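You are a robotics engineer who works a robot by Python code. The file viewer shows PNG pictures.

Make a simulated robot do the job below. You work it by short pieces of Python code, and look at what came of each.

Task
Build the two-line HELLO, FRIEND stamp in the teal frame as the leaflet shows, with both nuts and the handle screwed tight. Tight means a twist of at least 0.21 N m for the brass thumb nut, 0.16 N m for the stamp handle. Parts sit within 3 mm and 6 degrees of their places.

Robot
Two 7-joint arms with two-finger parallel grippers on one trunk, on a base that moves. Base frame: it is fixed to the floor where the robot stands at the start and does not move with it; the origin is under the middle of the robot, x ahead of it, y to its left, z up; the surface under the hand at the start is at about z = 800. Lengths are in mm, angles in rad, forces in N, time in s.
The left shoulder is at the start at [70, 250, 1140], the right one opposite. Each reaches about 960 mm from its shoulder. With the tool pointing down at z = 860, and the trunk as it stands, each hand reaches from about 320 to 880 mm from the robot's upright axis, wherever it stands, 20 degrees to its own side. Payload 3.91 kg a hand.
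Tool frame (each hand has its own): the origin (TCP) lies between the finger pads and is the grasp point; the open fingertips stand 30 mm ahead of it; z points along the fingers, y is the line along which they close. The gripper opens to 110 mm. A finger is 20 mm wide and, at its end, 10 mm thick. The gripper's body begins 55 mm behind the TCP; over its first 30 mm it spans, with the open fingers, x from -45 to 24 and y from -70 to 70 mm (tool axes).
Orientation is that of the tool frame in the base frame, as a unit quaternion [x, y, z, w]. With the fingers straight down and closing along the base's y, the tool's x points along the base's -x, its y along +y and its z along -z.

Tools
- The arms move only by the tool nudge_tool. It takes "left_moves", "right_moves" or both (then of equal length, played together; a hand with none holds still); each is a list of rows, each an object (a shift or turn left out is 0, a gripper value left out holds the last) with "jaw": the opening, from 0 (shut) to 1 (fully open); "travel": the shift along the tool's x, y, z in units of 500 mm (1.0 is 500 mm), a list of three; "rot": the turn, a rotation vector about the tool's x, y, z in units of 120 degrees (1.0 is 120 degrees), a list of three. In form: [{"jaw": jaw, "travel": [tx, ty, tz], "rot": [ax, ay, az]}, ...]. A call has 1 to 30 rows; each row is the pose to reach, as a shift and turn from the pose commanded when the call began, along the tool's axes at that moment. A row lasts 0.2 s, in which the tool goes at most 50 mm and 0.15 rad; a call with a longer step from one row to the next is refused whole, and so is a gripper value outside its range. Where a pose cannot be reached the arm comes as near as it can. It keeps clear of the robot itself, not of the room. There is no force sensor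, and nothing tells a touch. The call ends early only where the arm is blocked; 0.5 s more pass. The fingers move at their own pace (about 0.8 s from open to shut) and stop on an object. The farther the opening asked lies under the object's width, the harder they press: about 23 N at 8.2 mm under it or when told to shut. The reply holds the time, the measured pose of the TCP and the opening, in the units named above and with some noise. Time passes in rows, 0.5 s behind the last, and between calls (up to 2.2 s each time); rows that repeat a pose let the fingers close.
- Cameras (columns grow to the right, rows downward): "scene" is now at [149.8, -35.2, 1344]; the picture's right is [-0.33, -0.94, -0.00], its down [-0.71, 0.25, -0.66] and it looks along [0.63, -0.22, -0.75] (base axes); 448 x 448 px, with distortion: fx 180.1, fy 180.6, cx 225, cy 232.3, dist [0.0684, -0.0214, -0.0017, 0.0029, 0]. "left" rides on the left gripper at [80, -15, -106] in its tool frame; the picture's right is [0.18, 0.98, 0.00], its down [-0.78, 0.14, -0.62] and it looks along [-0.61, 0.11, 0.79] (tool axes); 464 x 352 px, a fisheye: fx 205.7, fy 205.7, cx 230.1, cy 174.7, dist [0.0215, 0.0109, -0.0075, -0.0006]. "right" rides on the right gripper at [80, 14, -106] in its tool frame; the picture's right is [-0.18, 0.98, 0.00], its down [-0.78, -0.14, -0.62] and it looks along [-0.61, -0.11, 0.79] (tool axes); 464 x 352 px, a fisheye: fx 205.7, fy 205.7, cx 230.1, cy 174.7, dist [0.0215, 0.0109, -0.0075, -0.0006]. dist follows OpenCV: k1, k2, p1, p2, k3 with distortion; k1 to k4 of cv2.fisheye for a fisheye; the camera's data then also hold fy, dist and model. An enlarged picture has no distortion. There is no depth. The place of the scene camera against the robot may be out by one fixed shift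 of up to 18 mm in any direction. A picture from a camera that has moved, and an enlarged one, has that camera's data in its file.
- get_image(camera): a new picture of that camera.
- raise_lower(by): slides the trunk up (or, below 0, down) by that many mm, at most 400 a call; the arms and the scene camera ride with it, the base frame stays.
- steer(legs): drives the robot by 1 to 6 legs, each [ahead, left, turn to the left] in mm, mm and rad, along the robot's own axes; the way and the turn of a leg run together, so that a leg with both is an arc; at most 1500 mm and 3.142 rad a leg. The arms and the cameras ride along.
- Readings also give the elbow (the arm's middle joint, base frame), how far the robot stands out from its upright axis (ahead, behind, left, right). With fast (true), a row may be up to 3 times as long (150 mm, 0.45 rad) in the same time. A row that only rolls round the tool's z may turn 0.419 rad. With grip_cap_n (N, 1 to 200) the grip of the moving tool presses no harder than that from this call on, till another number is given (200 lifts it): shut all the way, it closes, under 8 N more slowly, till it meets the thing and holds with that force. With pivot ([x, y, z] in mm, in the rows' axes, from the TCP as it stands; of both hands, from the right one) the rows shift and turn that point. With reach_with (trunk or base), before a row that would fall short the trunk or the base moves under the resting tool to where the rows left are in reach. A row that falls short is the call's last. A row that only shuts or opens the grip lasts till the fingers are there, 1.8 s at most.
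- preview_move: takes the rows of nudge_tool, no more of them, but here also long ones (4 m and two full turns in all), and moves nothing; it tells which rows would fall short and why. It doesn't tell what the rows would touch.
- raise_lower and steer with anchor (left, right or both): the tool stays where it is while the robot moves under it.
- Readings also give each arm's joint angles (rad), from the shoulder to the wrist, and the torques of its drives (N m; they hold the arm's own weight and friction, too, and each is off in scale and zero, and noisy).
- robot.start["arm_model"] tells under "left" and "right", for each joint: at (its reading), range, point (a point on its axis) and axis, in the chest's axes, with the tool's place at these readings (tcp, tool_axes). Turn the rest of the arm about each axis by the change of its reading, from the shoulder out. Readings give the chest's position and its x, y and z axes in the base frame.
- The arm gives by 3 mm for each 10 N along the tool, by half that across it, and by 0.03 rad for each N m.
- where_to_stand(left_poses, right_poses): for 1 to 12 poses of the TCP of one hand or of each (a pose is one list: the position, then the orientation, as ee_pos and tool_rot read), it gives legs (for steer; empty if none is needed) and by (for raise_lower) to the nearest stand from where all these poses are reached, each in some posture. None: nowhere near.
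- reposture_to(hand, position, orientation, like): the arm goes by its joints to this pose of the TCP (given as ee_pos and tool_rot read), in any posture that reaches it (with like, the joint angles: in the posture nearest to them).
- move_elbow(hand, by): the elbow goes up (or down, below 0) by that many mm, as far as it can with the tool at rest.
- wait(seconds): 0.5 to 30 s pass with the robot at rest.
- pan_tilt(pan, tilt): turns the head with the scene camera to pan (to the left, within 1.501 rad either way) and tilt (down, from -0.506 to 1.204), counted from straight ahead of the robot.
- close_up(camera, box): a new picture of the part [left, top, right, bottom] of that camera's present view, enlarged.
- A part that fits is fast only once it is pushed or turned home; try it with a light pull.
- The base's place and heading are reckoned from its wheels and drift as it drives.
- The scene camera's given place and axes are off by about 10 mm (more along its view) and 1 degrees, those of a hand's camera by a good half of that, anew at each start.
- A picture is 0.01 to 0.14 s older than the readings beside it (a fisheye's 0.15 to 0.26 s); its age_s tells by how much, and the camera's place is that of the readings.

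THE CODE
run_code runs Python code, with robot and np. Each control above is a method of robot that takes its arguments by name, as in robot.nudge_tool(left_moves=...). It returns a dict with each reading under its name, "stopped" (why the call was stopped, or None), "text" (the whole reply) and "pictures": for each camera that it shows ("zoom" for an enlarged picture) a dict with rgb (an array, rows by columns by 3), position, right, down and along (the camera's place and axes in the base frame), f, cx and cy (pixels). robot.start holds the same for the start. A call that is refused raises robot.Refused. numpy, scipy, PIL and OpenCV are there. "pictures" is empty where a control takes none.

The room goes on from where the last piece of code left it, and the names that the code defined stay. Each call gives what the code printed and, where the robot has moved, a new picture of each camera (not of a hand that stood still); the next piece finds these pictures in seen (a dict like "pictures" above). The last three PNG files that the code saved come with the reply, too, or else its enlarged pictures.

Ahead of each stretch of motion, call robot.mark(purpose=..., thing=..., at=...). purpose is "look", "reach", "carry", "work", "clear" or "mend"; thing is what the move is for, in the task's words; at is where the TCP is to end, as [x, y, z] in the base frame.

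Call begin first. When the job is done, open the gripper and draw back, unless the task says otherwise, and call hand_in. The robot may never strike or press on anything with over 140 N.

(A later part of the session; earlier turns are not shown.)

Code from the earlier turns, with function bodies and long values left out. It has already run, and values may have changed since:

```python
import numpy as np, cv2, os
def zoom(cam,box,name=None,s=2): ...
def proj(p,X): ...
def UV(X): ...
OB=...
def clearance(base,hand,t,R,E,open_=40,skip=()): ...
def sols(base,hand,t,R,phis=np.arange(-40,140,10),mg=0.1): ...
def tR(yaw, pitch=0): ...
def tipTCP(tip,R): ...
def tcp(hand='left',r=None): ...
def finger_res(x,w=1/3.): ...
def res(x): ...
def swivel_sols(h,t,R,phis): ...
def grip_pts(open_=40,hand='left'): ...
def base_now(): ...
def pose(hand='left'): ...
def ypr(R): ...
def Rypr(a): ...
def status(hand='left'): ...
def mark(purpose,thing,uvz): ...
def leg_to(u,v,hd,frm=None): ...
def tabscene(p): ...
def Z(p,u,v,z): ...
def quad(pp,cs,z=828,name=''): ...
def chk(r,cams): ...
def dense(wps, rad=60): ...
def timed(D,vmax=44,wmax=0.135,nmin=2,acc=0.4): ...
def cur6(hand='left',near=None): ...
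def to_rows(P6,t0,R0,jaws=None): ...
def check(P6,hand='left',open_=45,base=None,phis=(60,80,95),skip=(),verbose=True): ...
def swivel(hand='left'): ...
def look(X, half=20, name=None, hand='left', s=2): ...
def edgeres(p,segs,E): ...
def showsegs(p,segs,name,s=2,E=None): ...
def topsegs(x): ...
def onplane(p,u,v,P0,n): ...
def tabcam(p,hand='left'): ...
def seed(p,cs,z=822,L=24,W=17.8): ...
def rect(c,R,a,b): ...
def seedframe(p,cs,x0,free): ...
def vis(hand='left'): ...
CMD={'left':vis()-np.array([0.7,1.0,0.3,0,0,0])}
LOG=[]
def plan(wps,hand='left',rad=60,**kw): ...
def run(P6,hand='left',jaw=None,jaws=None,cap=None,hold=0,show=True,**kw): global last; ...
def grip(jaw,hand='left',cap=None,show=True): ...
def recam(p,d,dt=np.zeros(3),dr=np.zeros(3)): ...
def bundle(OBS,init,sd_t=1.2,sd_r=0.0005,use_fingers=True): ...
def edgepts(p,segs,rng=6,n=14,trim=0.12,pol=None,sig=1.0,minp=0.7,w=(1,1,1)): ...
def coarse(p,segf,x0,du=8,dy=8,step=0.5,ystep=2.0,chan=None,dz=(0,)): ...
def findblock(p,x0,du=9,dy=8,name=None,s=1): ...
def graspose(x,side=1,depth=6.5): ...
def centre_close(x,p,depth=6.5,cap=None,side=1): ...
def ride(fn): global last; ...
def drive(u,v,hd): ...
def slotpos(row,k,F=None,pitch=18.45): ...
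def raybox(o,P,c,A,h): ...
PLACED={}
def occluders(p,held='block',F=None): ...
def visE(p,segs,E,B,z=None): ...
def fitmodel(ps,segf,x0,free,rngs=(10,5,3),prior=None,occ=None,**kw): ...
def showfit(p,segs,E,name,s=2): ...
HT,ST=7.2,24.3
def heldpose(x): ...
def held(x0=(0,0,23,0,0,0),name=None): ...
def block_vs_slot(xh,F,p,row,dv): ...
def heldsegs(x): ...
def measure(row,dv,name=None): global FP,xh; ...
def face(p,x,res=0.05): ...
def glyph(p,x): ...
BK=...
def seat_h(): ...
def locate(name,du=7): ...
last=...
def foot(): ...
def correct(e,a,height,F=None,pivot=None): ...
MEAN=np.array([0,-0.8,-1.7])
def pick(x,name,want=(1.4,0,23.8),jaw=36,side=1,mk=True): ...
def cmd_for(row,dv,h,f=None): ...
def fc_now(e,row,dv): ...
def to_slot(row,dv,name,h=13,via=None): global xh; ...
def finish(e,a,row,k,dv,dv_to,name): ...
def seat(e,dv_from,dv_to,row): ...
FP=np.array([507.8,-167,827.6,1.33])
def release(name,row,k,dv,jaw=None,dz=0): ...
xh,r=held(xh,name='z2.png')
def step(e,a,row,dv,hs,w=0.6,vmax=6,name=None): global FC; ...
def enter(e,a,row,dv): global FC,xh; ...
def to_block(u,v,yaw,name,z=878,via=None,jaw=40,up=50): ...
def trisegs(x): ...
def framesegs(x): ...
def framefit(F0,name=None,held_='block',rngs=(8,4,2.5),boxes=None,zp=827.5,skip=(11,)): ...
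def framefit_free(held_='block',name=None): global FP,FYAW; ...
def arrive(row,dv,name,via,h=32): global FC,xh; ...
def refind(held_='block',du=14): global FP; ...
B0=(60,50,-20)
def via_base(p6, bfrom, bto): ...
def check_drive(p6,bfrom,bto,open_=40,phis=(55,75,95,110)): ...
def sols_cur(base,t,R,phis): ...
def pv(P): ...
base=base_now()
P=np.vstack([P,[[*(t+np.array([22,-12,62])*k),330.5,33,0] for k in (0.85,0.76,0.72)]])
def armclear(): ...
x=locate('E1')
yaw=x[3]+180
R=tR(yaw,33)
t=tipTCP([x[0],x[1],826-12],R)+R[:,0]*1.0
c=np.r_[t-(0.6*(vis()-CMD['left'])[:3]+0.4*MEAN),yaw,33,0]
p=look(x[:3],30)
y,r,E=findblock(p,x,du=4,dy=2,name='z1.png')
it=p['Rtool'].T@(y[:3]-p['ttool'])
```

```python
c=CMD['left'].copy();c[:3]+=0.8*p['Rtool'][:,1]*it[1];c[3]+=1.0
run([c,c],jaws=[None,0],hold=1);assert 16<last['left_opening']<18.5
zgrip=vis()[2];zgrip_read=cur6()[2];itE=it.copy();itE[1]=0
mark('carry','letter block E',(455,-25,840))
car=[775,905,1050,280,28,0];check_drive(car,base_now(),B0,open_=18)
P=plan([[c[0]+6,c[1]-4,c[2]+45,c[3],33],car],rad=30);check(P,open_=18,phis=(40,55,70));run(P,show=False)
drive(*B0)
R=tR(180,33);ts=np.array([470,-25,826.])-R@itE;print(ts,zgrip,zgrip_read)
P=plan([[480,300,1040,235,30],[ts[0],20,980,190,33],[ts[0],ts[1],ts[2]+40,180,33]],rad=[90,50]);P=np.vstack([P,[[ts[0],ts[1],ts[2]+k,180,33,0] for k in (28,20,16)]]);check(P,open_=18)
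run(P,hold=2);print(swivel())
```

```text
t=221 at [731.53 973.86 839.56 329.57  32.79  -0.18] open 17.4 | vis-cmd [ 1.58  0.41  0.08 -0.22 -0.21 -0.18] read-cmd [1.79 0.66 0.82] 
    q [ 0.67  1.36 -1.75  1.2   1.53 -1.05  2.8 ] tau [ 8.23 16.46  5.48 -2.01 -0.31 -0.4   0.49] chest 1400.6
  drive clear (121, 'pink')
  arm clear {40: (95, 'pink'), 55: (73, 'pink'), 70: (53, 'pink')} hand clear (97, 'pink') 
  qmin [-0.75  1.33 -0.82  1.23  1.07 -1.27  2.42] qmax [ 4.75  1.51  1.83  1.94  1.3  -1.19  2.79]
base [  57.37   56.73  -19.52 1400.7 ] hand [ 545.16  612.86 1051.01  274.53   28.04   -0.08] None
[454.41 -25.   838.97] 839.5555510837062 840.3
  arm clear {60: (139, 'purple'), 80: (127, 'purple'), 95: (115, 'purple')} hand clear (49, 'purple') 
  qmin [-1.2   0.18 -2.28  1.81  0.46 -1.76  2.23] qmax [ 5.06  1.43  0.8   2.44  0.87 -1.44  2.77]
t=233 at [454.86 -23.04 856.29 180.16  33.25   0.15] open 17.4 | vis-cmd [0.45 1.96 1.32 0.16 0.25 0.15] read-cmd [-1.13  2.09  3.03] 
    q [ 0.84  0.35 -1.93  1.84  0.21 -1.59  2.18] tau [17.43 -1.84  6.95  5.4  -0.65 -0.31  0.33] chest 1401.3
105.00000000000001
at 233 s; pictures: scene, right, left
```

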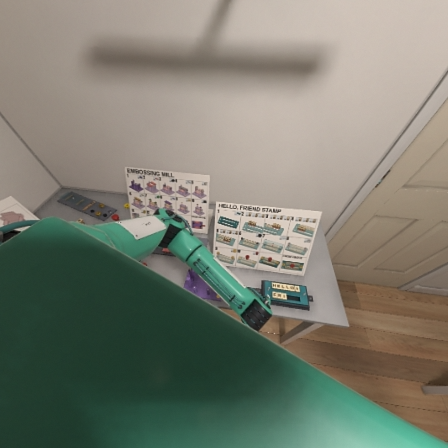

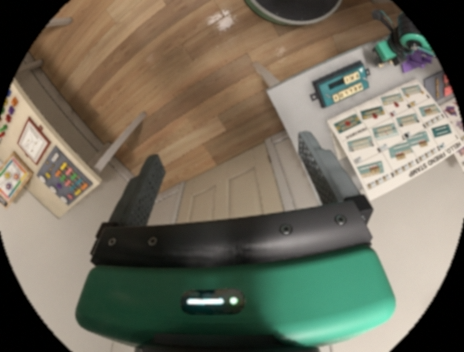

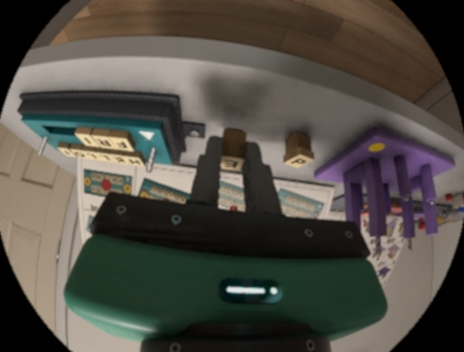

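```python
c=CMD['left'].copy();c[2]=838.3
run(plan([c],vmax=8),hold=2)
pP=look((485,37,826),28);xP_,r,E=findblock(pP,[485,37,826,164],du=12,dy=4,name='z2.png');print('P',xP_,r)
v=vis();top=v[:3]+Rypr(v[3:])@itE;print('E top',top)
assert top[2]<828.3
mark('clear','letter block E',(470,-25,880));grip(36,show=False)
mark('reach','letter block E',(470,-25,850))
P=plan([[c[0]-10,c[1],c[2]+24,180,31],[top[0],top[1],888,90,0]],rad=15);P=np.vstack([P,[[top[0],top[1],z,90,0,0] for z in (882,879)]]);check(P);run(P,jaw=40,hold=2);print(swivel(),armclear())
BK['E1']=np.r_[top[:2],826,0];x=locate('E1')
```

```text
t=234 at [455.64 -22.08 839.38 179.94  33.51   0.06] open 17.4 | vis-cmd [ 1.23  2.92  1.08 -0.06  0.51  0.06] read-cmd [1.51 2.09 2.8 ] 
    q [ 0.83  0.34 -1.95  1.79  0.2  -1.55  2.19] tau [15.24 -2.39  6.    5.2  -0.2   0.08  0.39] chest 1401.9
P [481.31  38.72 827.16 163.66  24.    18.  ] 0.09998287289399599
E top [471.34 -22.11 826.55]
  arm clear {60: (126, 'purple'), 80: (126, 'purple'), 95: (116, 'purple')} hand clear (36, 'purple') 
  qmin [ 1.14  0.17 -2.29  1.77  0.43 -1.43  0.39] qmax [ 1.22  0.43 -2.07  1.91  1.06 -0.97  2.49]
t=238 at [472.49 -20.89 880.34  89.83   0.11  -0.33] open 40.6 | vis-cmd [ 1.15  1.23  1.34 -0.17  0.11 -0.33] read-cmd [1.78 2.34 1.8 ] 
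    q [ 1.3   0.34 -2.2   1.81  1.06 -0.98  0.49] tau [22.61 -1.06  7.05  2.59 -0.17  0.1   0.45] chest 1401.8
73.0 ((np.float64(152.43783071774587), 'purple'), (np.float64(70.04912551477857), 'purple'))
E1 [471.93 -22.49 826.29  -0.15  24.    18.  ] res 0.23
at 239 s; pictures: scene, left, z2.png, z1.png
```

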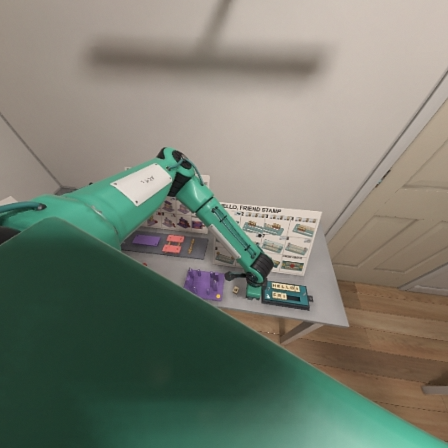

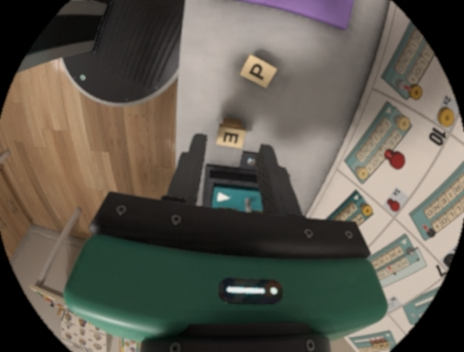

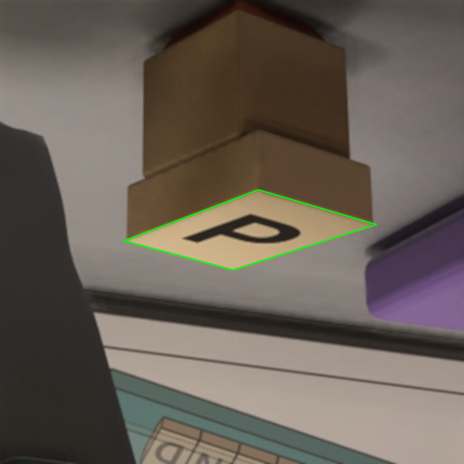

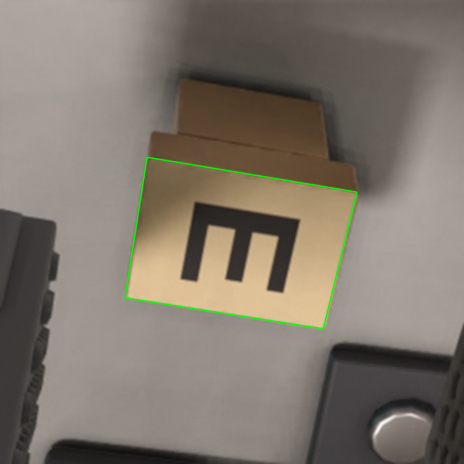

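```python
def mean_err(n=3): return np.mean([(l[3]-l[1])[:3] for l in LOG[-n:]],0)
MEAN=mean_err();print(MEAN)
pick(x,'E')
FP[:2]=[504.5,-165];FC=FP[:3]-mean_err()
def arrive(row,dv,name,via,h=30,rad=90):
    global xh,FC
    s=cmd_for(row,dv,h,np.array([1.8,-0.3,47.]));mark('carry','letter block '+name,s[:3]+[0,0,-h-17])
    P=plan(via+[s+[0,0,45,0,0,0],s+[0,0,20,0,0,0]],rad=(list(rad) if hasattr(rad,'__len__') else [rad]*len(via))+[24]);P=np.vstack([P,[s+[0,0,k,0,0,0] for k in (10,4,0)]]);check(P,open_=24)
    run(P,hold=2);xh,r=held(name='z2.png');print('   held',xh,'res %.2f'%r)
    refind();framefit_free(name='z3.png');e,a=measure(row,dv);f=fc_now(e,row,dv);print('   FC now',f,'was',FC)
    FC=0.65*f+0.35*(FP[:3]-mean_err(4));return e,a
dv=-13
c=CMD['left'];e,a=arrive(1,dv,'E',[[c[0],c[1],c[2]+75,c[3]]],h=22,rad=40)
```

```text
[1.   2.34 0.4 ]
   before closing: top-face fit [ 1.51 -0.04 22.68] side fit [ 1.17 -0.05 23.45  0.06  0.01  0.19] res 0.28 0.21 dyaw -0.21
   opening 22.9
  arm clear {60: (144, 'purple'), 80: (142, 'purple'), 95: (135, 'purple')} hand clear (58, 'purple') 
  qmin [ 1.19  0.02 -2.08  1.38  1.04 -1.12  0.3 ] qmax [ 1.32  0.38 -2.01  1.81  1.33 -1.04  0.41]
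t=243 at [ 483.53 -179.02  895.1    91.02    0.03   -0.24] open 22.9 | vis-cmd [-0.93  2.37  1.06 -0.16  0.03 -0.24] read-cmd [-0.65  3.64  3.65] 
    q [ 1.27  0.03 -2.05  1.44  1.29 -1.06  0.35] tau [23.82 -4.11  9.63  1.42 -0.12  0.01  0.36] chest 1399.8
   held [ 1.41 -0.3  23.77  0.19 -0.29 -0.41] res 0.18
   coarse frame [ 505.5 -166.   827.5    1.2]
   frame [ 505.36 -165.88  826.71    1.12] res 0.17 [156, 53, 30]
   frame [ 505.36 -165.88  826.72    1.12] res 0.17 [156, 53, 30] -> e [-2.53  1.76 20.31] ang [ 0.31 -0.16 -0.53]
   FC now [ 506.08 -168.24  825.67] was [ 503.38 -166.2   825.05]
at 243 s; pictures: scene, left, z1.png, z2.png, z3.png
```

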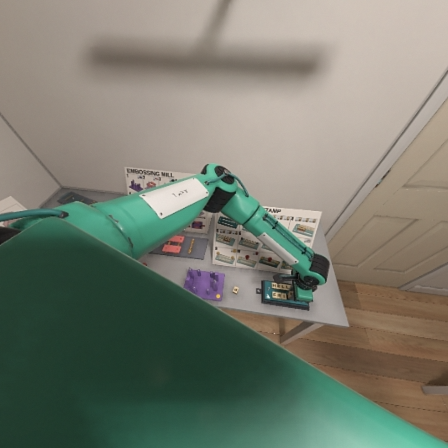

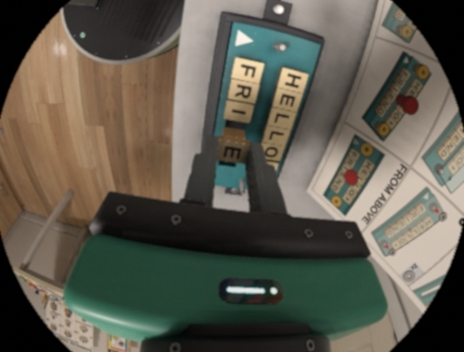

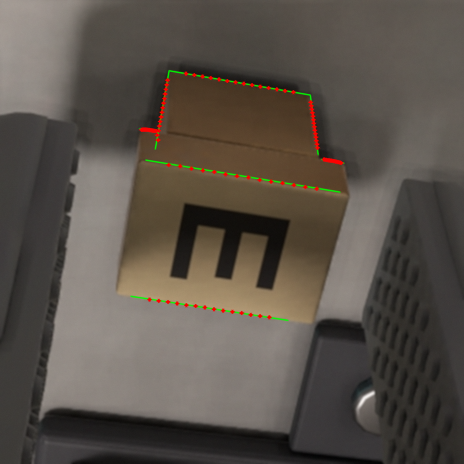

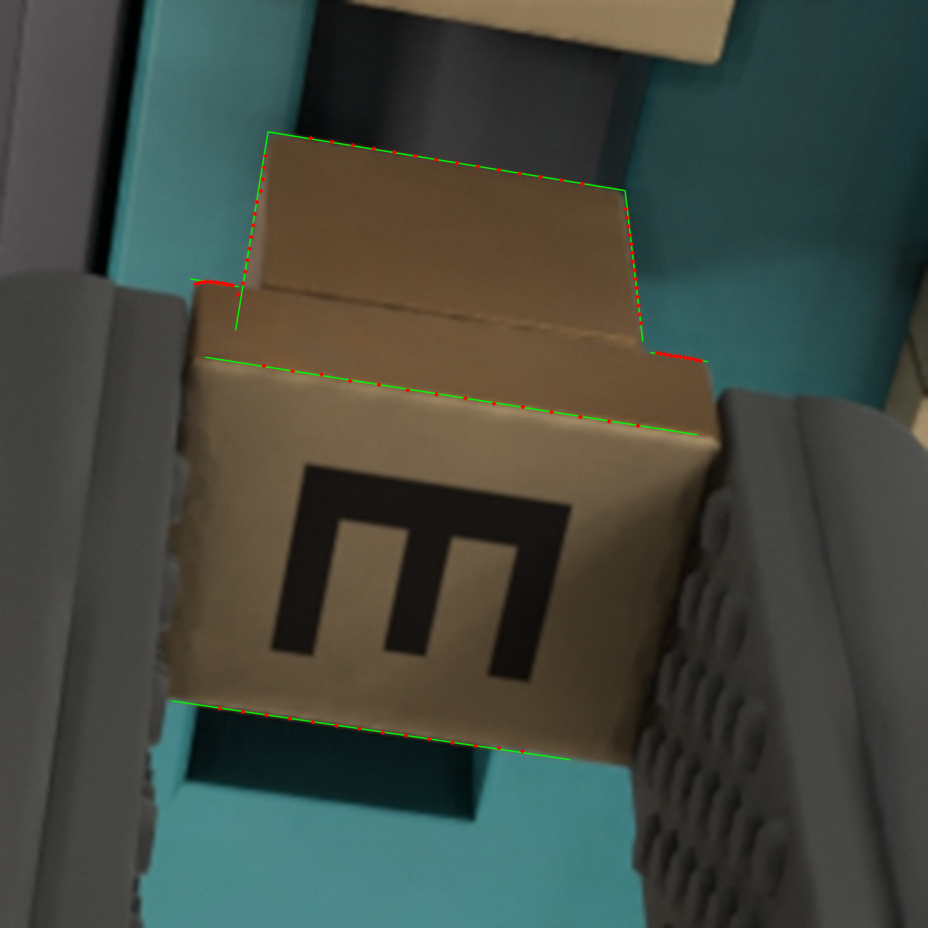

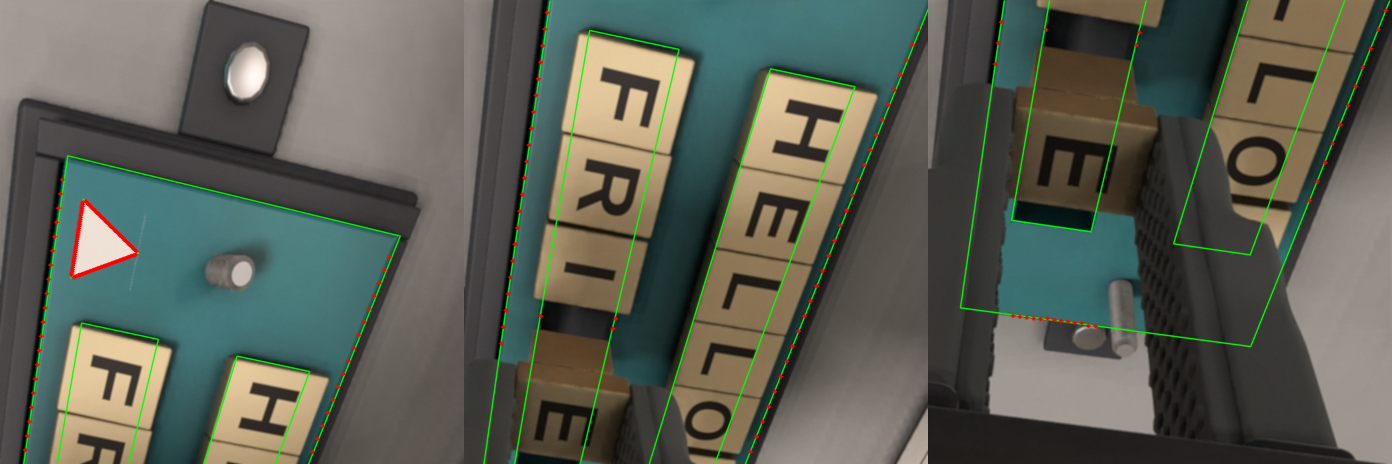

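```python
import inspect
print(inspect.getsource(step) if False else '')
print(e,a,dv,CMD['left'],FC,FP)
e,a=step(e,a,1,dv,[12,3],w=0.0,vmax=12)
print(e,a)
```

```text
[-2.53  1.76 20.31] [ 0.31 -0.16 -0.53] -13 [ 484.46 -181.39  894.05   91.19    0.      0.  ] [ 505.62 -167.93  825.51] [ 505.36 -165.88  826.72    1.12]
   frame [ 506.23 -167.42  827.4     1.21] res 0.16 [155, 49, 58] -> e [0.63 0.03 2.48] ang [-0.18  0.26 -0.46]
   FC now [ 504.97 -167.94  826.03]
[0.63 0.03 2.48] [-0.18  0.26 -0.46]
at 245 s; pictures: scene, left, 809_zoom.png, 810_zoom.png, 811_zoom.png
```

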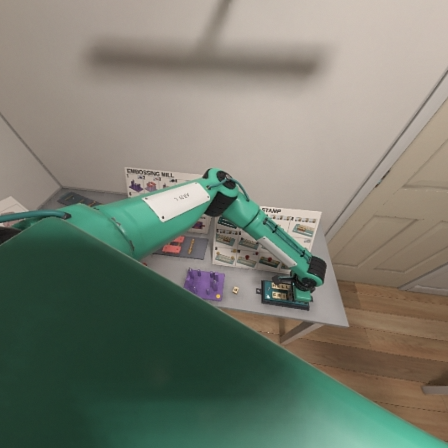

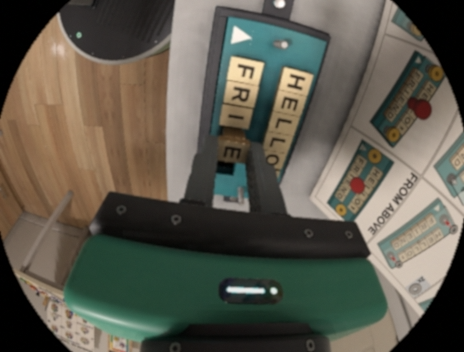

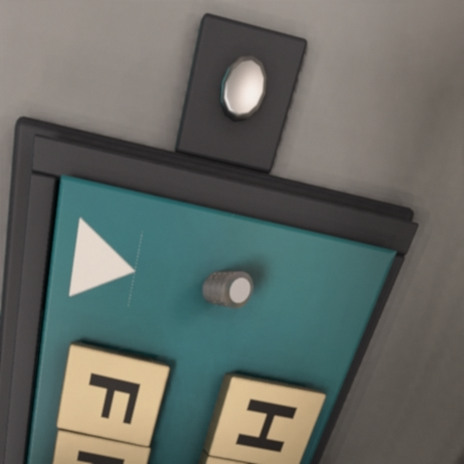

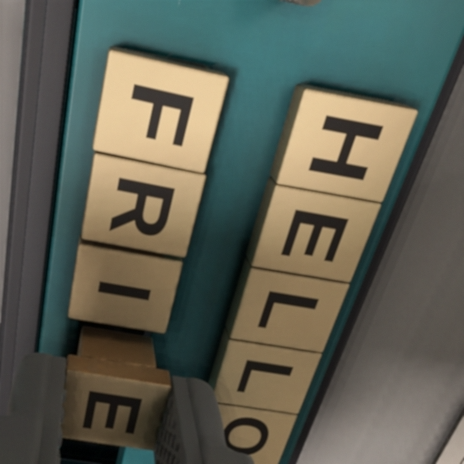

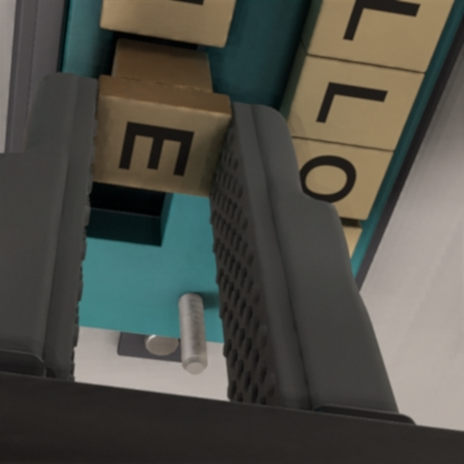

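```python
finish(e,a,1,3,dv,-8.0,'E')
print(CMD['left'], PLACED, BK)
```

```text
frame [ 505.8  -166.22  827.7     1.51] res 0.22 [157, 49, 47] -> e [ 0.77 -1.22  0.03] ang [-0.   -0.36 -0.05]
   FC now [ 504.29 -166.64  823.04]
   not in: lifting
   frame [ 505.17 -165.34  827.98    1.15] res 0.15 [158, 46, 47] -> e [-0.07 -0.4   1.12] ang [ 0.18 -0.33  0.08]
   frame [ 505.77 -165.52  827.41    1.21] res 0.17 [156, 50, 60] -> e [ 0.59 -1.16  0.07] ang [-0.32  0.09  0.1 ]
   FC now [ 504.24 -166.12  823.55]
   not in: lifting
   frame [ 505.67 -165.88  828.14    1.22] res 0.18 [156, 48, 59] -> e [ 0.06 -0.78  1.36] ang [-0.35  0.09  0.06]
   frame [ 505.94 -165.49  828.31    1.19] res 0.18 [156, 49, 47] -> e [ 0.72 -0.88  0.08] ang [ 0.22 -0.03 -0.15]
   FC now [ 503.82 -165.54  823.85]
   not in: lifting
   frame [ 505.73 -165.21  827.45    1.15] res 0.17 [157, 49, 49] -> e [-0.78  1.25  1.51] ang [ 0.34 -0.4  -0.32]
Traceback (most recent call last):
  File "code111", line 1, in <module>
    finish(e,a,1,3,dv,-8.0,'E')
    ~~~~~~^^^^^^^^^^^^^^^^^^^^^
  File "code74", line 9, in finish
    e,a=enter(e,a,row,dv)
        ~~~~~^^^^^^^^^^^^
  File "code85", line 16, in enter
    raise RuntimeError('does not enter')
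RuntimeError: does not enter
at 252 s; pictures: scene, 855_zoom.png, 856_zoom.png, 857_zoom.png
```

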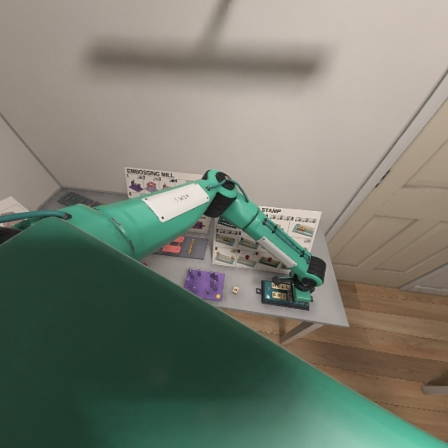

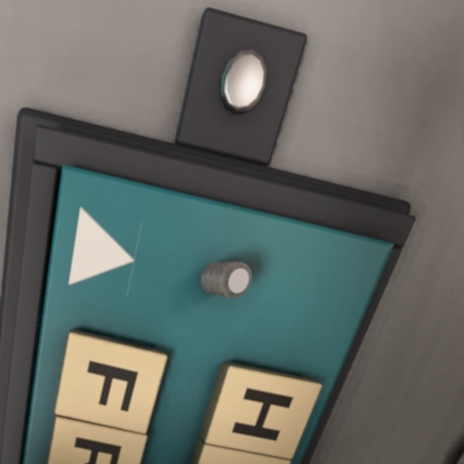

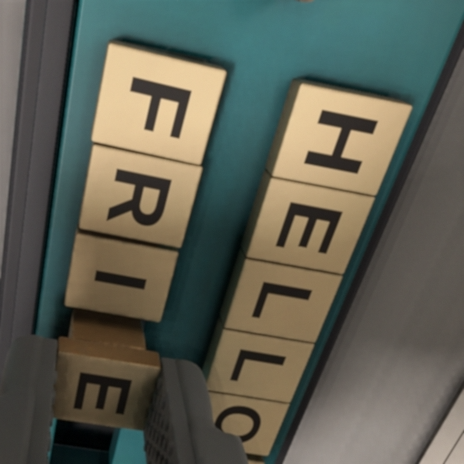

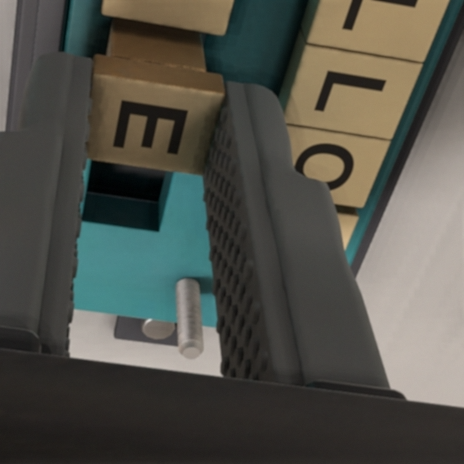

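```python
import inspect
print(xh,CMD['left'],vis(),LOG[-10:])
```

```text
[ 1.68 -0.49 23.3   0.65 -0.69 -0.44] [ 485.6  -180.94  876.49   91.23    0.1     0.6 ] [ 486.2  -179.11  876.56   91.05    0.25    0.37] [(239.8, array([470.84, -25.56, 849.12,  89.85,   0.  ,   0.  ]), array([470.99, -23.91, 852.6 ,  89.92,   0.1 ,  -0.46]), array([471.6 , -24.03, 850.81,  89.79,   0.01,  -0.35]), array([ 1.24,  0.32, -2.2 ,  1.74,  1.03, -0.95,  0.47]), 1401.8), (240.5, array([470.79, -25.75, 849.41,  89.69,   0.  ,   0.  ]), array([471.55, -23.98, 852.9 ,  89.31,  -0.11,  -0.56]), array([472.25, -24.92, 851.38,  89.23,  -0.01,  -0.34]), array([ 1.24,  0.31, -2.2 ,  1.74,  1.04, -0.95,  0.46]), 1401.8), (243.2, array([ 484.46, -181.39,  894.05,   91.19,    0.  ,    0.  ]), array([ 483.81, -177.76,  897.7 ,   91.1 ,    0.  ,   -0.26]), array([ 483.53, -179.02,  895.1 ,   91.02,    0.03,   -0.24]), array([ 1.27,  0.03, -2.05,  1.44,  1.29, -1.06,  0.35]), 1399.8), (244.5, array([ 486.86, -182.7 ,  876.58,   90.87,    0.11,    0.37]), array([ 487.44, -179.89,  879.6 ,   90.59,    0.41,   -0.31]), array([ 487.65, -181.91,  877.97,   90.62,    0.44,   -0.18]), array([ 1.25,  0.01, -2.07,  1.39,  1.29, -1.03,  0.32]), 1402.0), (245.8, array([ 486.7 , -182.88,  871.14,   91.05,   -0.07,    0.7 ]), array([ 488.05, -180.69,  876.8 ,   90.94,   -0.26,    0.25]), array([ 487.83, -182.56,  875.8 ,   91.09,   -0.17,    0.24]), array([ 1.24,  0.01, -2.07,  1.36,  1.31, -1.04,  0.3 ]), 1400.9), (246.9, array([ 486.23, -182.41,  875.74,   91.05,   -0.07,    0.7 ]), array([ 486.85, -180.6 ,  877.8 ,   90.94,   -0.21,    0.41]), array([ 486.31, -180.78,  877.06,   91.01,   -0.12,    0.29]), array([ 1.24,  0.01, -2.07,  1.38,  1.3 , -1.04,  0.31]), 1401.0), (248.0, array([ 486.37, -182.1 ,  871.59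,   90.88,    0.16,    0.64]), array([ 486.71, -181.58,  877.1 ,   90.54,    0.2 ,    0.1 ]), array([ 487.6 , -181.38,  875.45,   90.58,    0.31,    0.3 ]), array([ 1.24,  0.01, -2.07,  1.37,  1.29, -1.03,  0.3 ]), 1401.6), (249.3, array([ 486.  , -181.64,  876.19,   90.88,    0.16,    0.64]), array([ 487.19, -180.22,  878.5 ,   90.54,    0.31,    0.41]), array([ 486.95, -181.39,  877.47,   90.54,    0.31,    0.28]), array([ 1.24,  0.02, -2.06,  1.38,  1.29, -1.03,  0.3 ]), 1401.9), (250.4, array([ 486.04, -181.29,  871.89,   91.23,    0.1 ,    0.6 ]), array([ 486.83, -180.24,  876.6 ,   90.95,    0.15,   -0.05]), array([ 487.71, -181.17,  876.35,   91.08,    0.19,    0.07]), array([ 1.24,  0.01, -2.06,  1.38,  1.29, -1.03,  0.32]), 1402.9), (251.5, array([ 485.6 , -180.94,  876.49,   91.23,    0.1 ,    0.6 ]), array([ 485.41, -180.69,  877.3 ,   91.1 ,    0.1 ,    0.31]), array([ 486.2 , -179.11,  876.56,   91.05,    0.25,    0.37]), array([ 1.24,  0.02, -2.06,  1.39,  1.29, -1.03,  0.32]), 1400.8)]
at 252 s; pictures: none, as the robot has not moved
```

```python
mark('carry','letter block E',CMD['left'][:3]+[0,0,-18])
e,a=measure(1,dv)
c=CMD['left'].copy();c[2]-=4.3;c[0]+=0.0;c[1]-=0.6
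run(plan([c],vmax=3),hold=2,show=False);e,a=measure(1,dv,'z3.png');print(fc_now(e,1,dv))
```

```text
frame [ 505.7  -165.22  827.45    1.13] res 0.17 [157, 49, 49] -> e [-0.75  1.25  1.5 ] ang [ 0.37 -0.4  -0.32]
   frame [ 505.18 -166.57  827.16    1.18] res 0.16 [156, 50, 48] -> e [-0.42  0.44  0.32] ang [ 0.3  -0.55 -0.43]
[ 504.55 -166.71  824.28]
at 253 s; pictures: scene, z3.png
```

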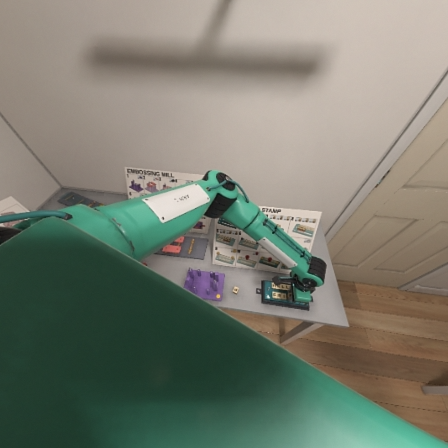

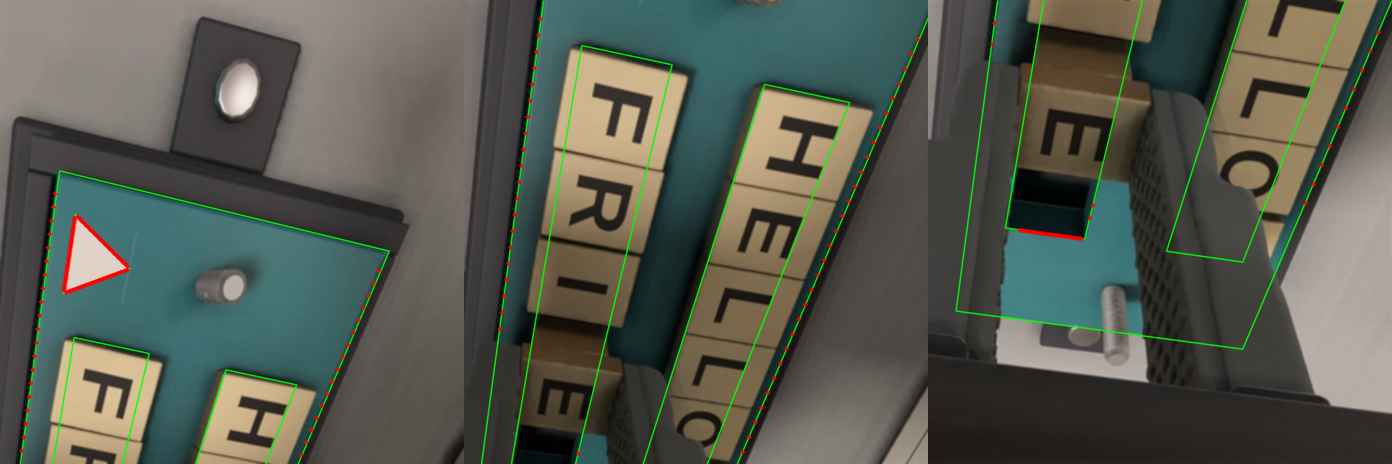

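```python
p=zoom('left',[205,115,265,175],'z1.png',2)
xh2,r=held(xh,name='z2.png');print(xh,xh2,r,ST)
```

```text
[ 1.68 -0.49 23.3   0.65 -0.69 -0.44] [ 1.9  -0.68 22.87  1.22 -1.19 -0.66] 0.2411604966907439 24.3
at 253 s; pictures: z1.png, z2.png
```

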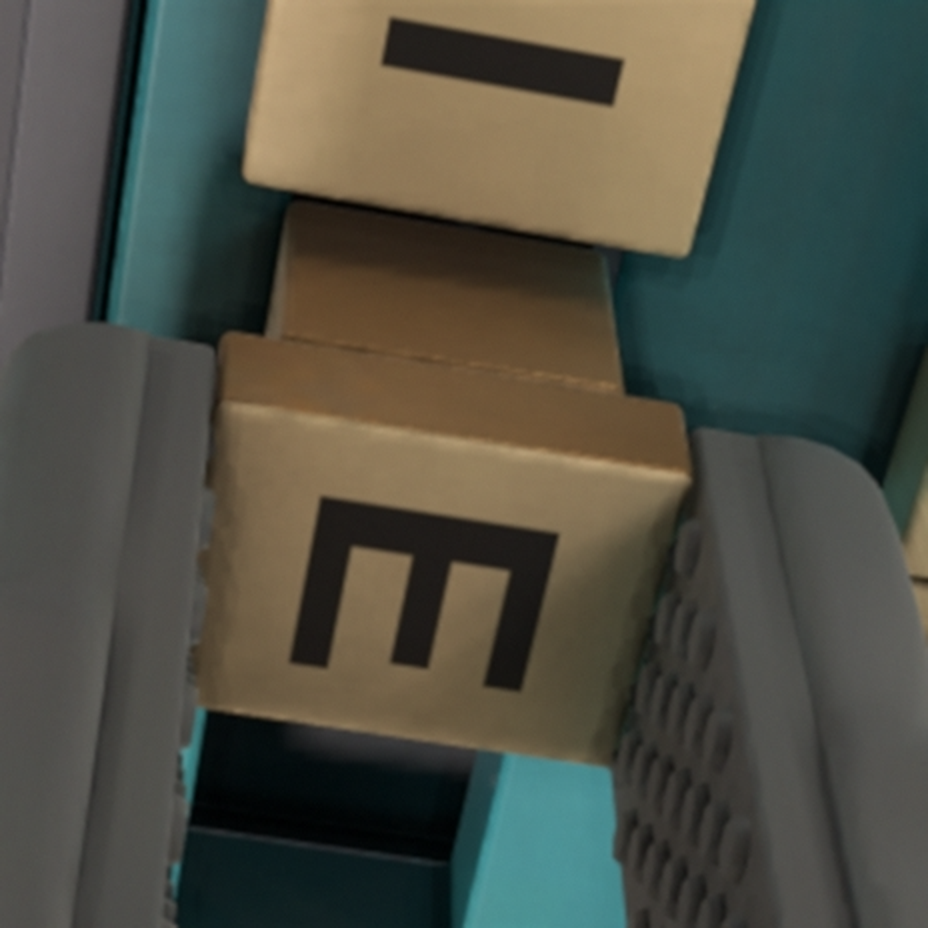

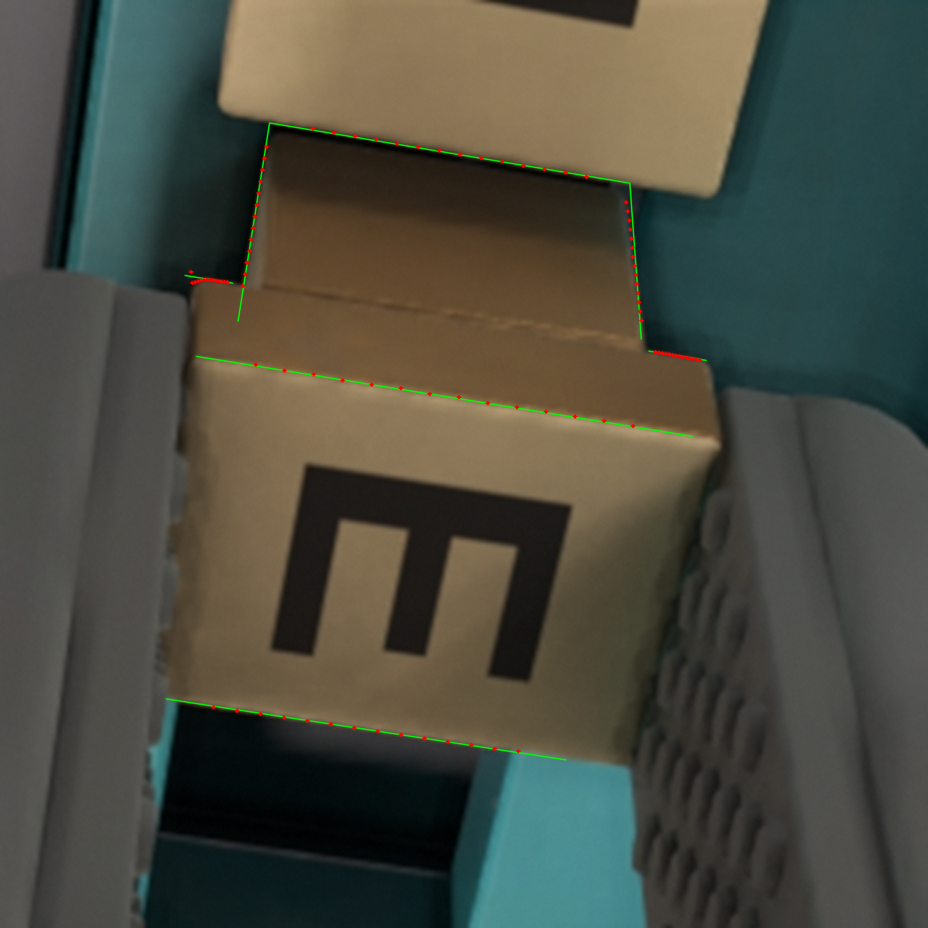

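```python
c=CMD['left'].copy()
c1=c+[0.3,0,1.6,0,0,0];c2=c+[0.65,-0.2,1.4,0,0,0];c3=c+[0.55,-0.2,-0.5,0,0,0]
run([c1,c2,c3],hold=2,show=False);e,a=measure(1,dv);print(fc_now(e,1,dv));p=zoom('left',[205,115,265,175],'z1.png',2)
```

```text
frame [ 506.09 -165.95  826.58    1.24] res 0.19 [157, 48, 47] -> e [-0.35  0.25  0.39] ang [ 0.24 -0.67 -0.27]
[ 505.01 -166.7   823.71]
at 254 s; pictures: scene, z1.png
```

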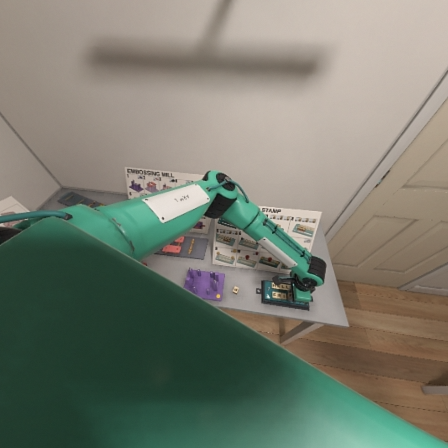

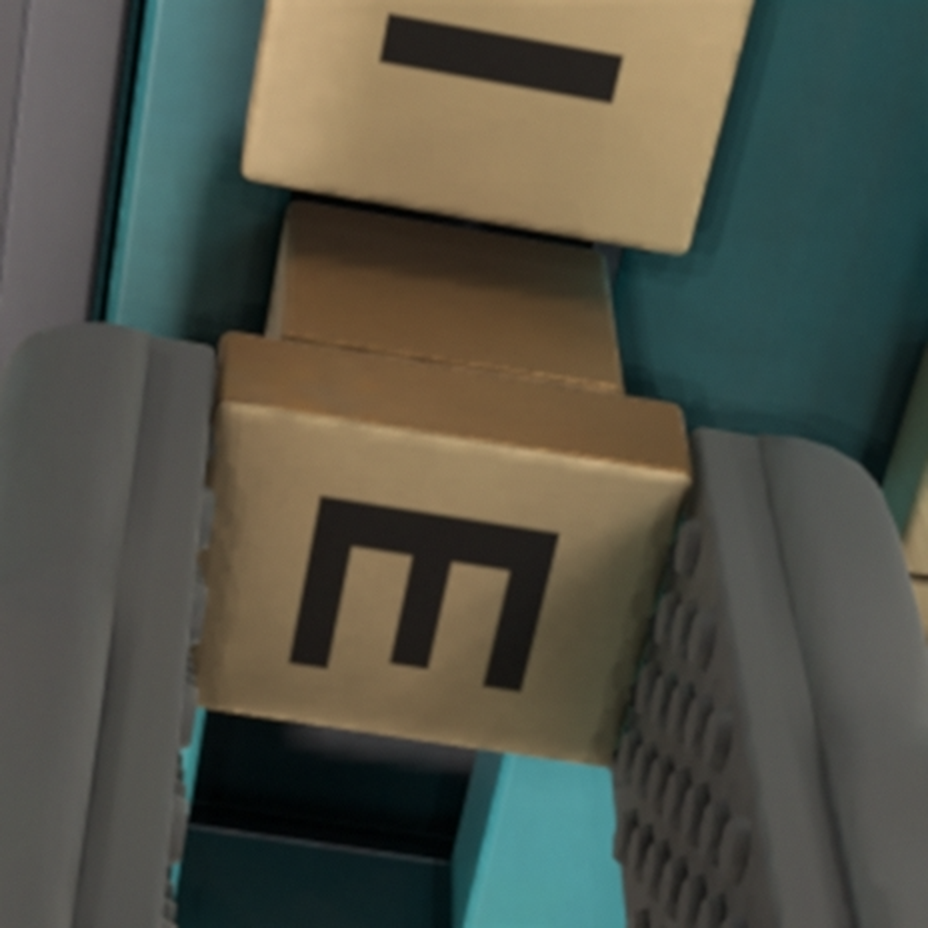

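```python
c=CMD['left'].copy()
run([c+[0.3,0,1.8,0,0,0],c+[0.8,0,1.8,0,0,0],c+[1.3,0,1.8,0,0,0]],hold=2,show=False);e,a=measure(1,dv);print(fc_now(e,1,dv));p=zoom('left',[205,115,265,175],'z1.png',2)
```

```text
frame [ 505.97 -165.84  827.05    1.23] res 0.15 [156, 48, 46] -> e [ 0.53 -0.08  0.33] ang [ 0.24 -0.45 -0.29]
[ 505.43 -166.4   825.57]
at 255 s; pictures: scene, z1.png
```

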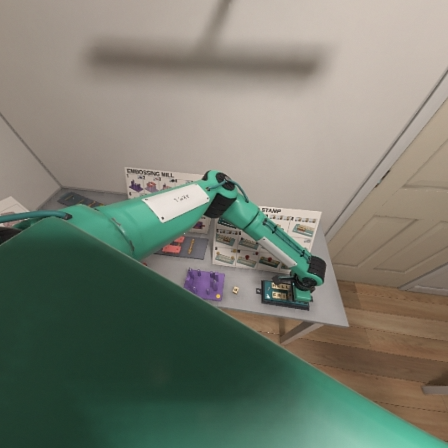

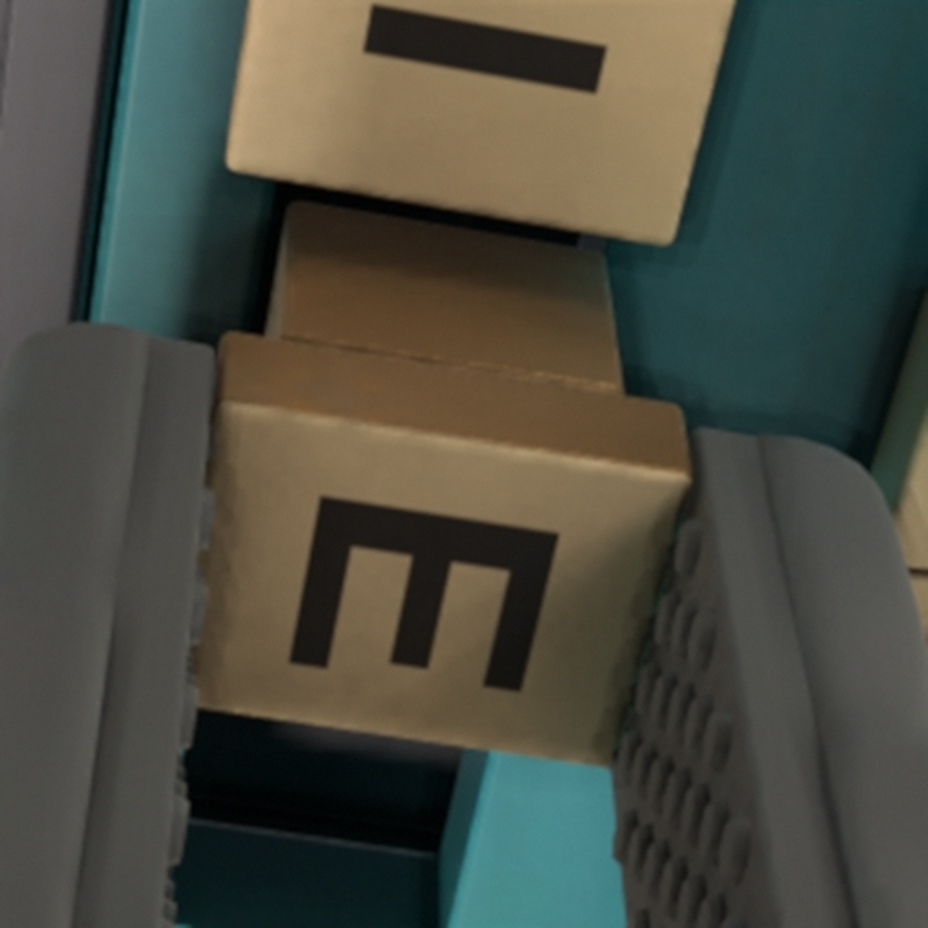

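```python
c=CMD['left'].copy()
run([c+[-0.55,0,-0.4,0,0,0],c+[-0.8,0,-1.4,0,0,0],c+[-1.0,0,-2.2,0,0,0]],hold=2,show=False);e,a=measure(1,dv);print(fc_now(e,1,dv));p=zoom('left',[205,115,265,175],'z1.png',2)
```

```text
frame [ 505.61 -165.08  827.24    1.14] res 0.17 [157, 47, 48] -> e [-0.03 -0.68 -2.13] ang [ 0.3  -0.45 -0.43]
[ 505.   -165.82  825.83]
at 256 s; pictures: scene, z1.png
```

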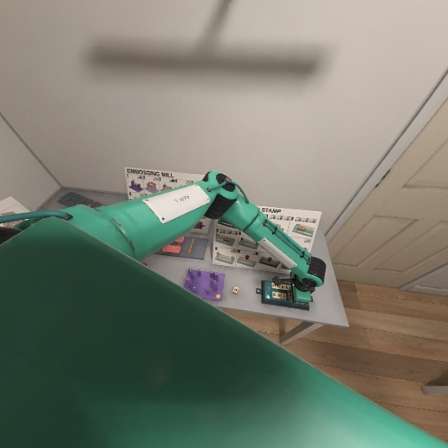

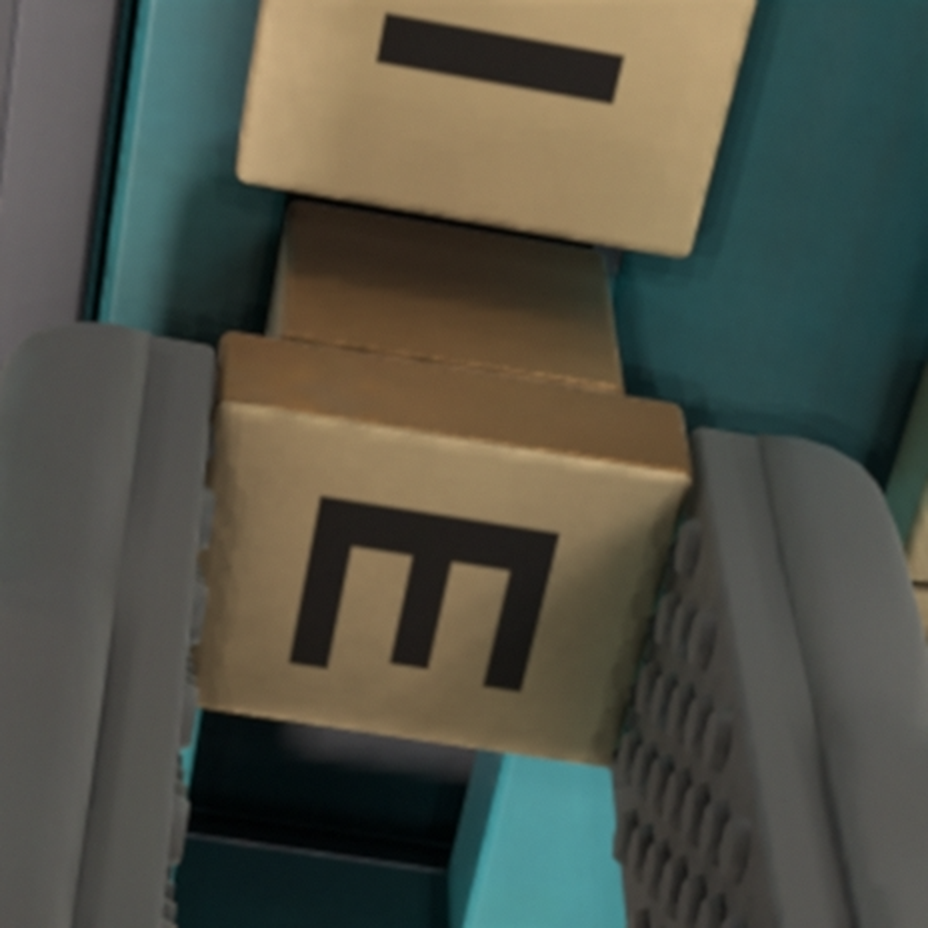

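```python
FC=0.5*FC+0.5*fc_now(e,1,dv)
e,a=seat(e,dv,-8.0,1);zoom('left',[195,85,275,165],'z2.png',1);print(seat_h())
assert e[2]<seat_h()+2.0
release('E',1,3,-8.0+e[1]);print(PLACED,BK)
print(OB.keys())
```

```text
frame [ 504.07 -165.15  826.97    1.23] res 0.14 [156, 94, 52] -> e [  0.33   0.21 -16.24] ang [ 0.31 -0.55 -0.21]
-17.1
{(0, 1): 27.9, (0, 0): 46.3, (0, 2): np.float64(8.729888173073926), (0, 3): np.float64(-10.414409948092835), (0, 4): np.float64(-25.889234453088648), (0, 5): np.float64(-45.93894261763409), (1, 0): np.float64(46.63548943052245), (1, 1): 27.7, (1, 2): np.float64(8.605590819899101), (1, 3): np.float64(-7.789869806598374)} {'L1': array([454.19, 377.82, 825.04, 187.23]), 'L2': array([492.36, 433.32, 824.  , -68.34]), 'F': array([500.81, 325.16, 824.34, 122.82]), 'comma': array([554.92, 553.4 , 825.47, -66.17]), 'O': array([561.31, 373.27, 827.29,  63.41]), 'R': array([533.9 ,  30.48, 826.29,  14.22]), 'I': array([845.69, -75.39, 827.13,  24.91]), 'E1': array([471.93, -22.49, 826.29,  -0.15])}
dict_keys(['hello', 'mill', 'pink', 'wall', 'wall2', 'purple', 'printer', 'table', 'wood'])
at 258 s; pictures: scene, left, z2.png
```

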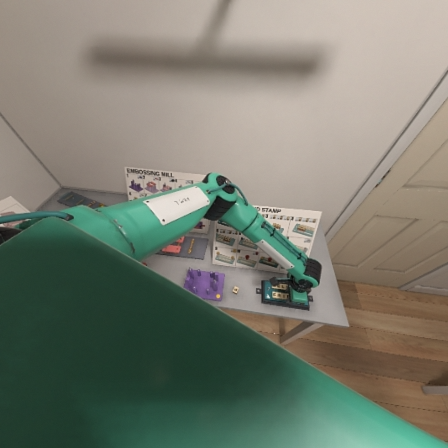

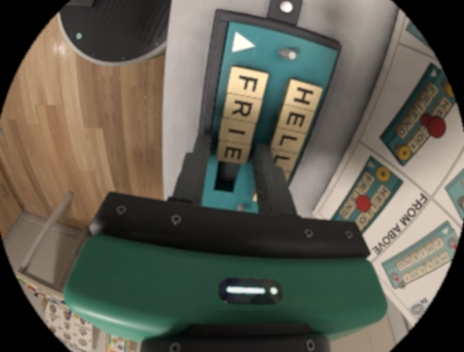

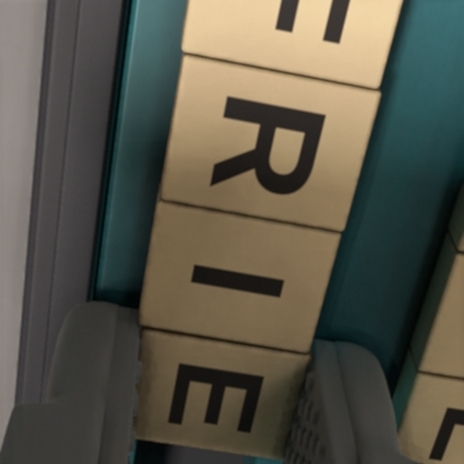

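```python
def enter(e,a,row,dv):
    global xh,FC
    e,a=step(e+[0.25,0,0],a,row,dv,[1.3,-2.6] if e[2]>1.3 else [-2.6],w=0.7,vmax=3.5)
    for i in range(4):
        if e[2]<-1.3: return e,a
        s=-np.sign(e[0]);load=FC[2]-fc_now(e,row,dv)[2];print('   on the rim: sliding',s,'load',load)
        c=CMD['left'].copy();d=abs(e[0])+0.9;dz=np.clip(load-2.0,-1.5,1.5)
        run([c+[s*d*k,0,dz,0,0,0] for k in (0.4,0.7,1.0)],hold=2,show=False);e,a=measure(row,dv)
    if e[2]<-1.3: return e,a
    raise RuntimeError('does not enter')
ps=tabscene(robot.get_image(camera='scene')['pictures']['scene']);print(proj(ps,[437,627,826]))
print(OB['wood'],OB['mill'])
import os;print(sorted([f for f in os.listdir('.') if not f[0].isdigit()]))
```

```text
[[103.81 284.94]]
(array([-142.5,  930. ,  785. ]), array([[1., 0., 0.],
       [0., 1., 0.],
       [0., 0., 1.]]), array([557.5, 325. ,  15. ])) (array([846.18, 438.2 , 931.78]), array([[ 0.01, -1.  ,  0.  ],
       [ 0.49,  0.  ,  0.87],
       [ 0.87,  0.01, -0.49]]), array([217.51, 152.2 ,   2.5 ]))
['.link', '.mark', '.new', '.shown', 'now.json', 'pics', 'printed.txt', 'z1.png', 'z2.png', 'z3.png', 'z_Eb.png', 'z_F.png', 'z_L1.png', 'z_L2.png', 'z_O.png', 'z_P.png', 'z_R.png', 'z_comma.png']
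at 258 s; pictures: none, as the robot has not moved
```

```python
to_block(439,627,43,'N',z=895,via=[[490,20,1000,80],[470,300,1015,65],[445,560,985,48]],jaw=40)
BK['N']=np.array([437,627,826,-47.]);p=look([437,627,826],45,'z1.png',1)
```

```text
arm clear {60: (187, 'hello'), 80: (187, 'hello'), 95: (187, 'hello')} hand clear (65, 'wood') 
  qmin [-1.19  0.02 -2.05  1.35  0.99 -1.25 -2.3 ] qmax [ 5.04  1.42  0.75  2.35  1.3  -1.04  0.31]
t=264 at [442.61 628.3  894.7   42.88  -0.21  -0.35] open 40.2 | vis-cmd [ 3.61  1.3  -0.3  -0.12 -0.21 -0.35] read-cmd [2.37 0.91 2.1 ] 
    q [ 1.07  1.77 -2.21  1.73  1.46 -0.44 -2.05] tau [-0.1   9.27  5.07  0.5  -0.09  0.18  0.48] chest 1401.0
Traceback (most recent call last):
  File "code122", line 2, in <module>
    BK['N']=np.array([437,627,826,-47.]);p=look([437,627,826],45,'z1.png',1)
                                           ~~~~^^^^^^^^^^^^^^^^^^^^^^^^^^^^^
  File "code34", line 8, in look
    full=tabcam(robot.get_image(camera=hand)['pictures'][hand],hand)
                ~~~~~~~~~~~~~~~^^^^^^^^^^^^^
Refused: no such camera
at 265 s; pictures: scene, left
```

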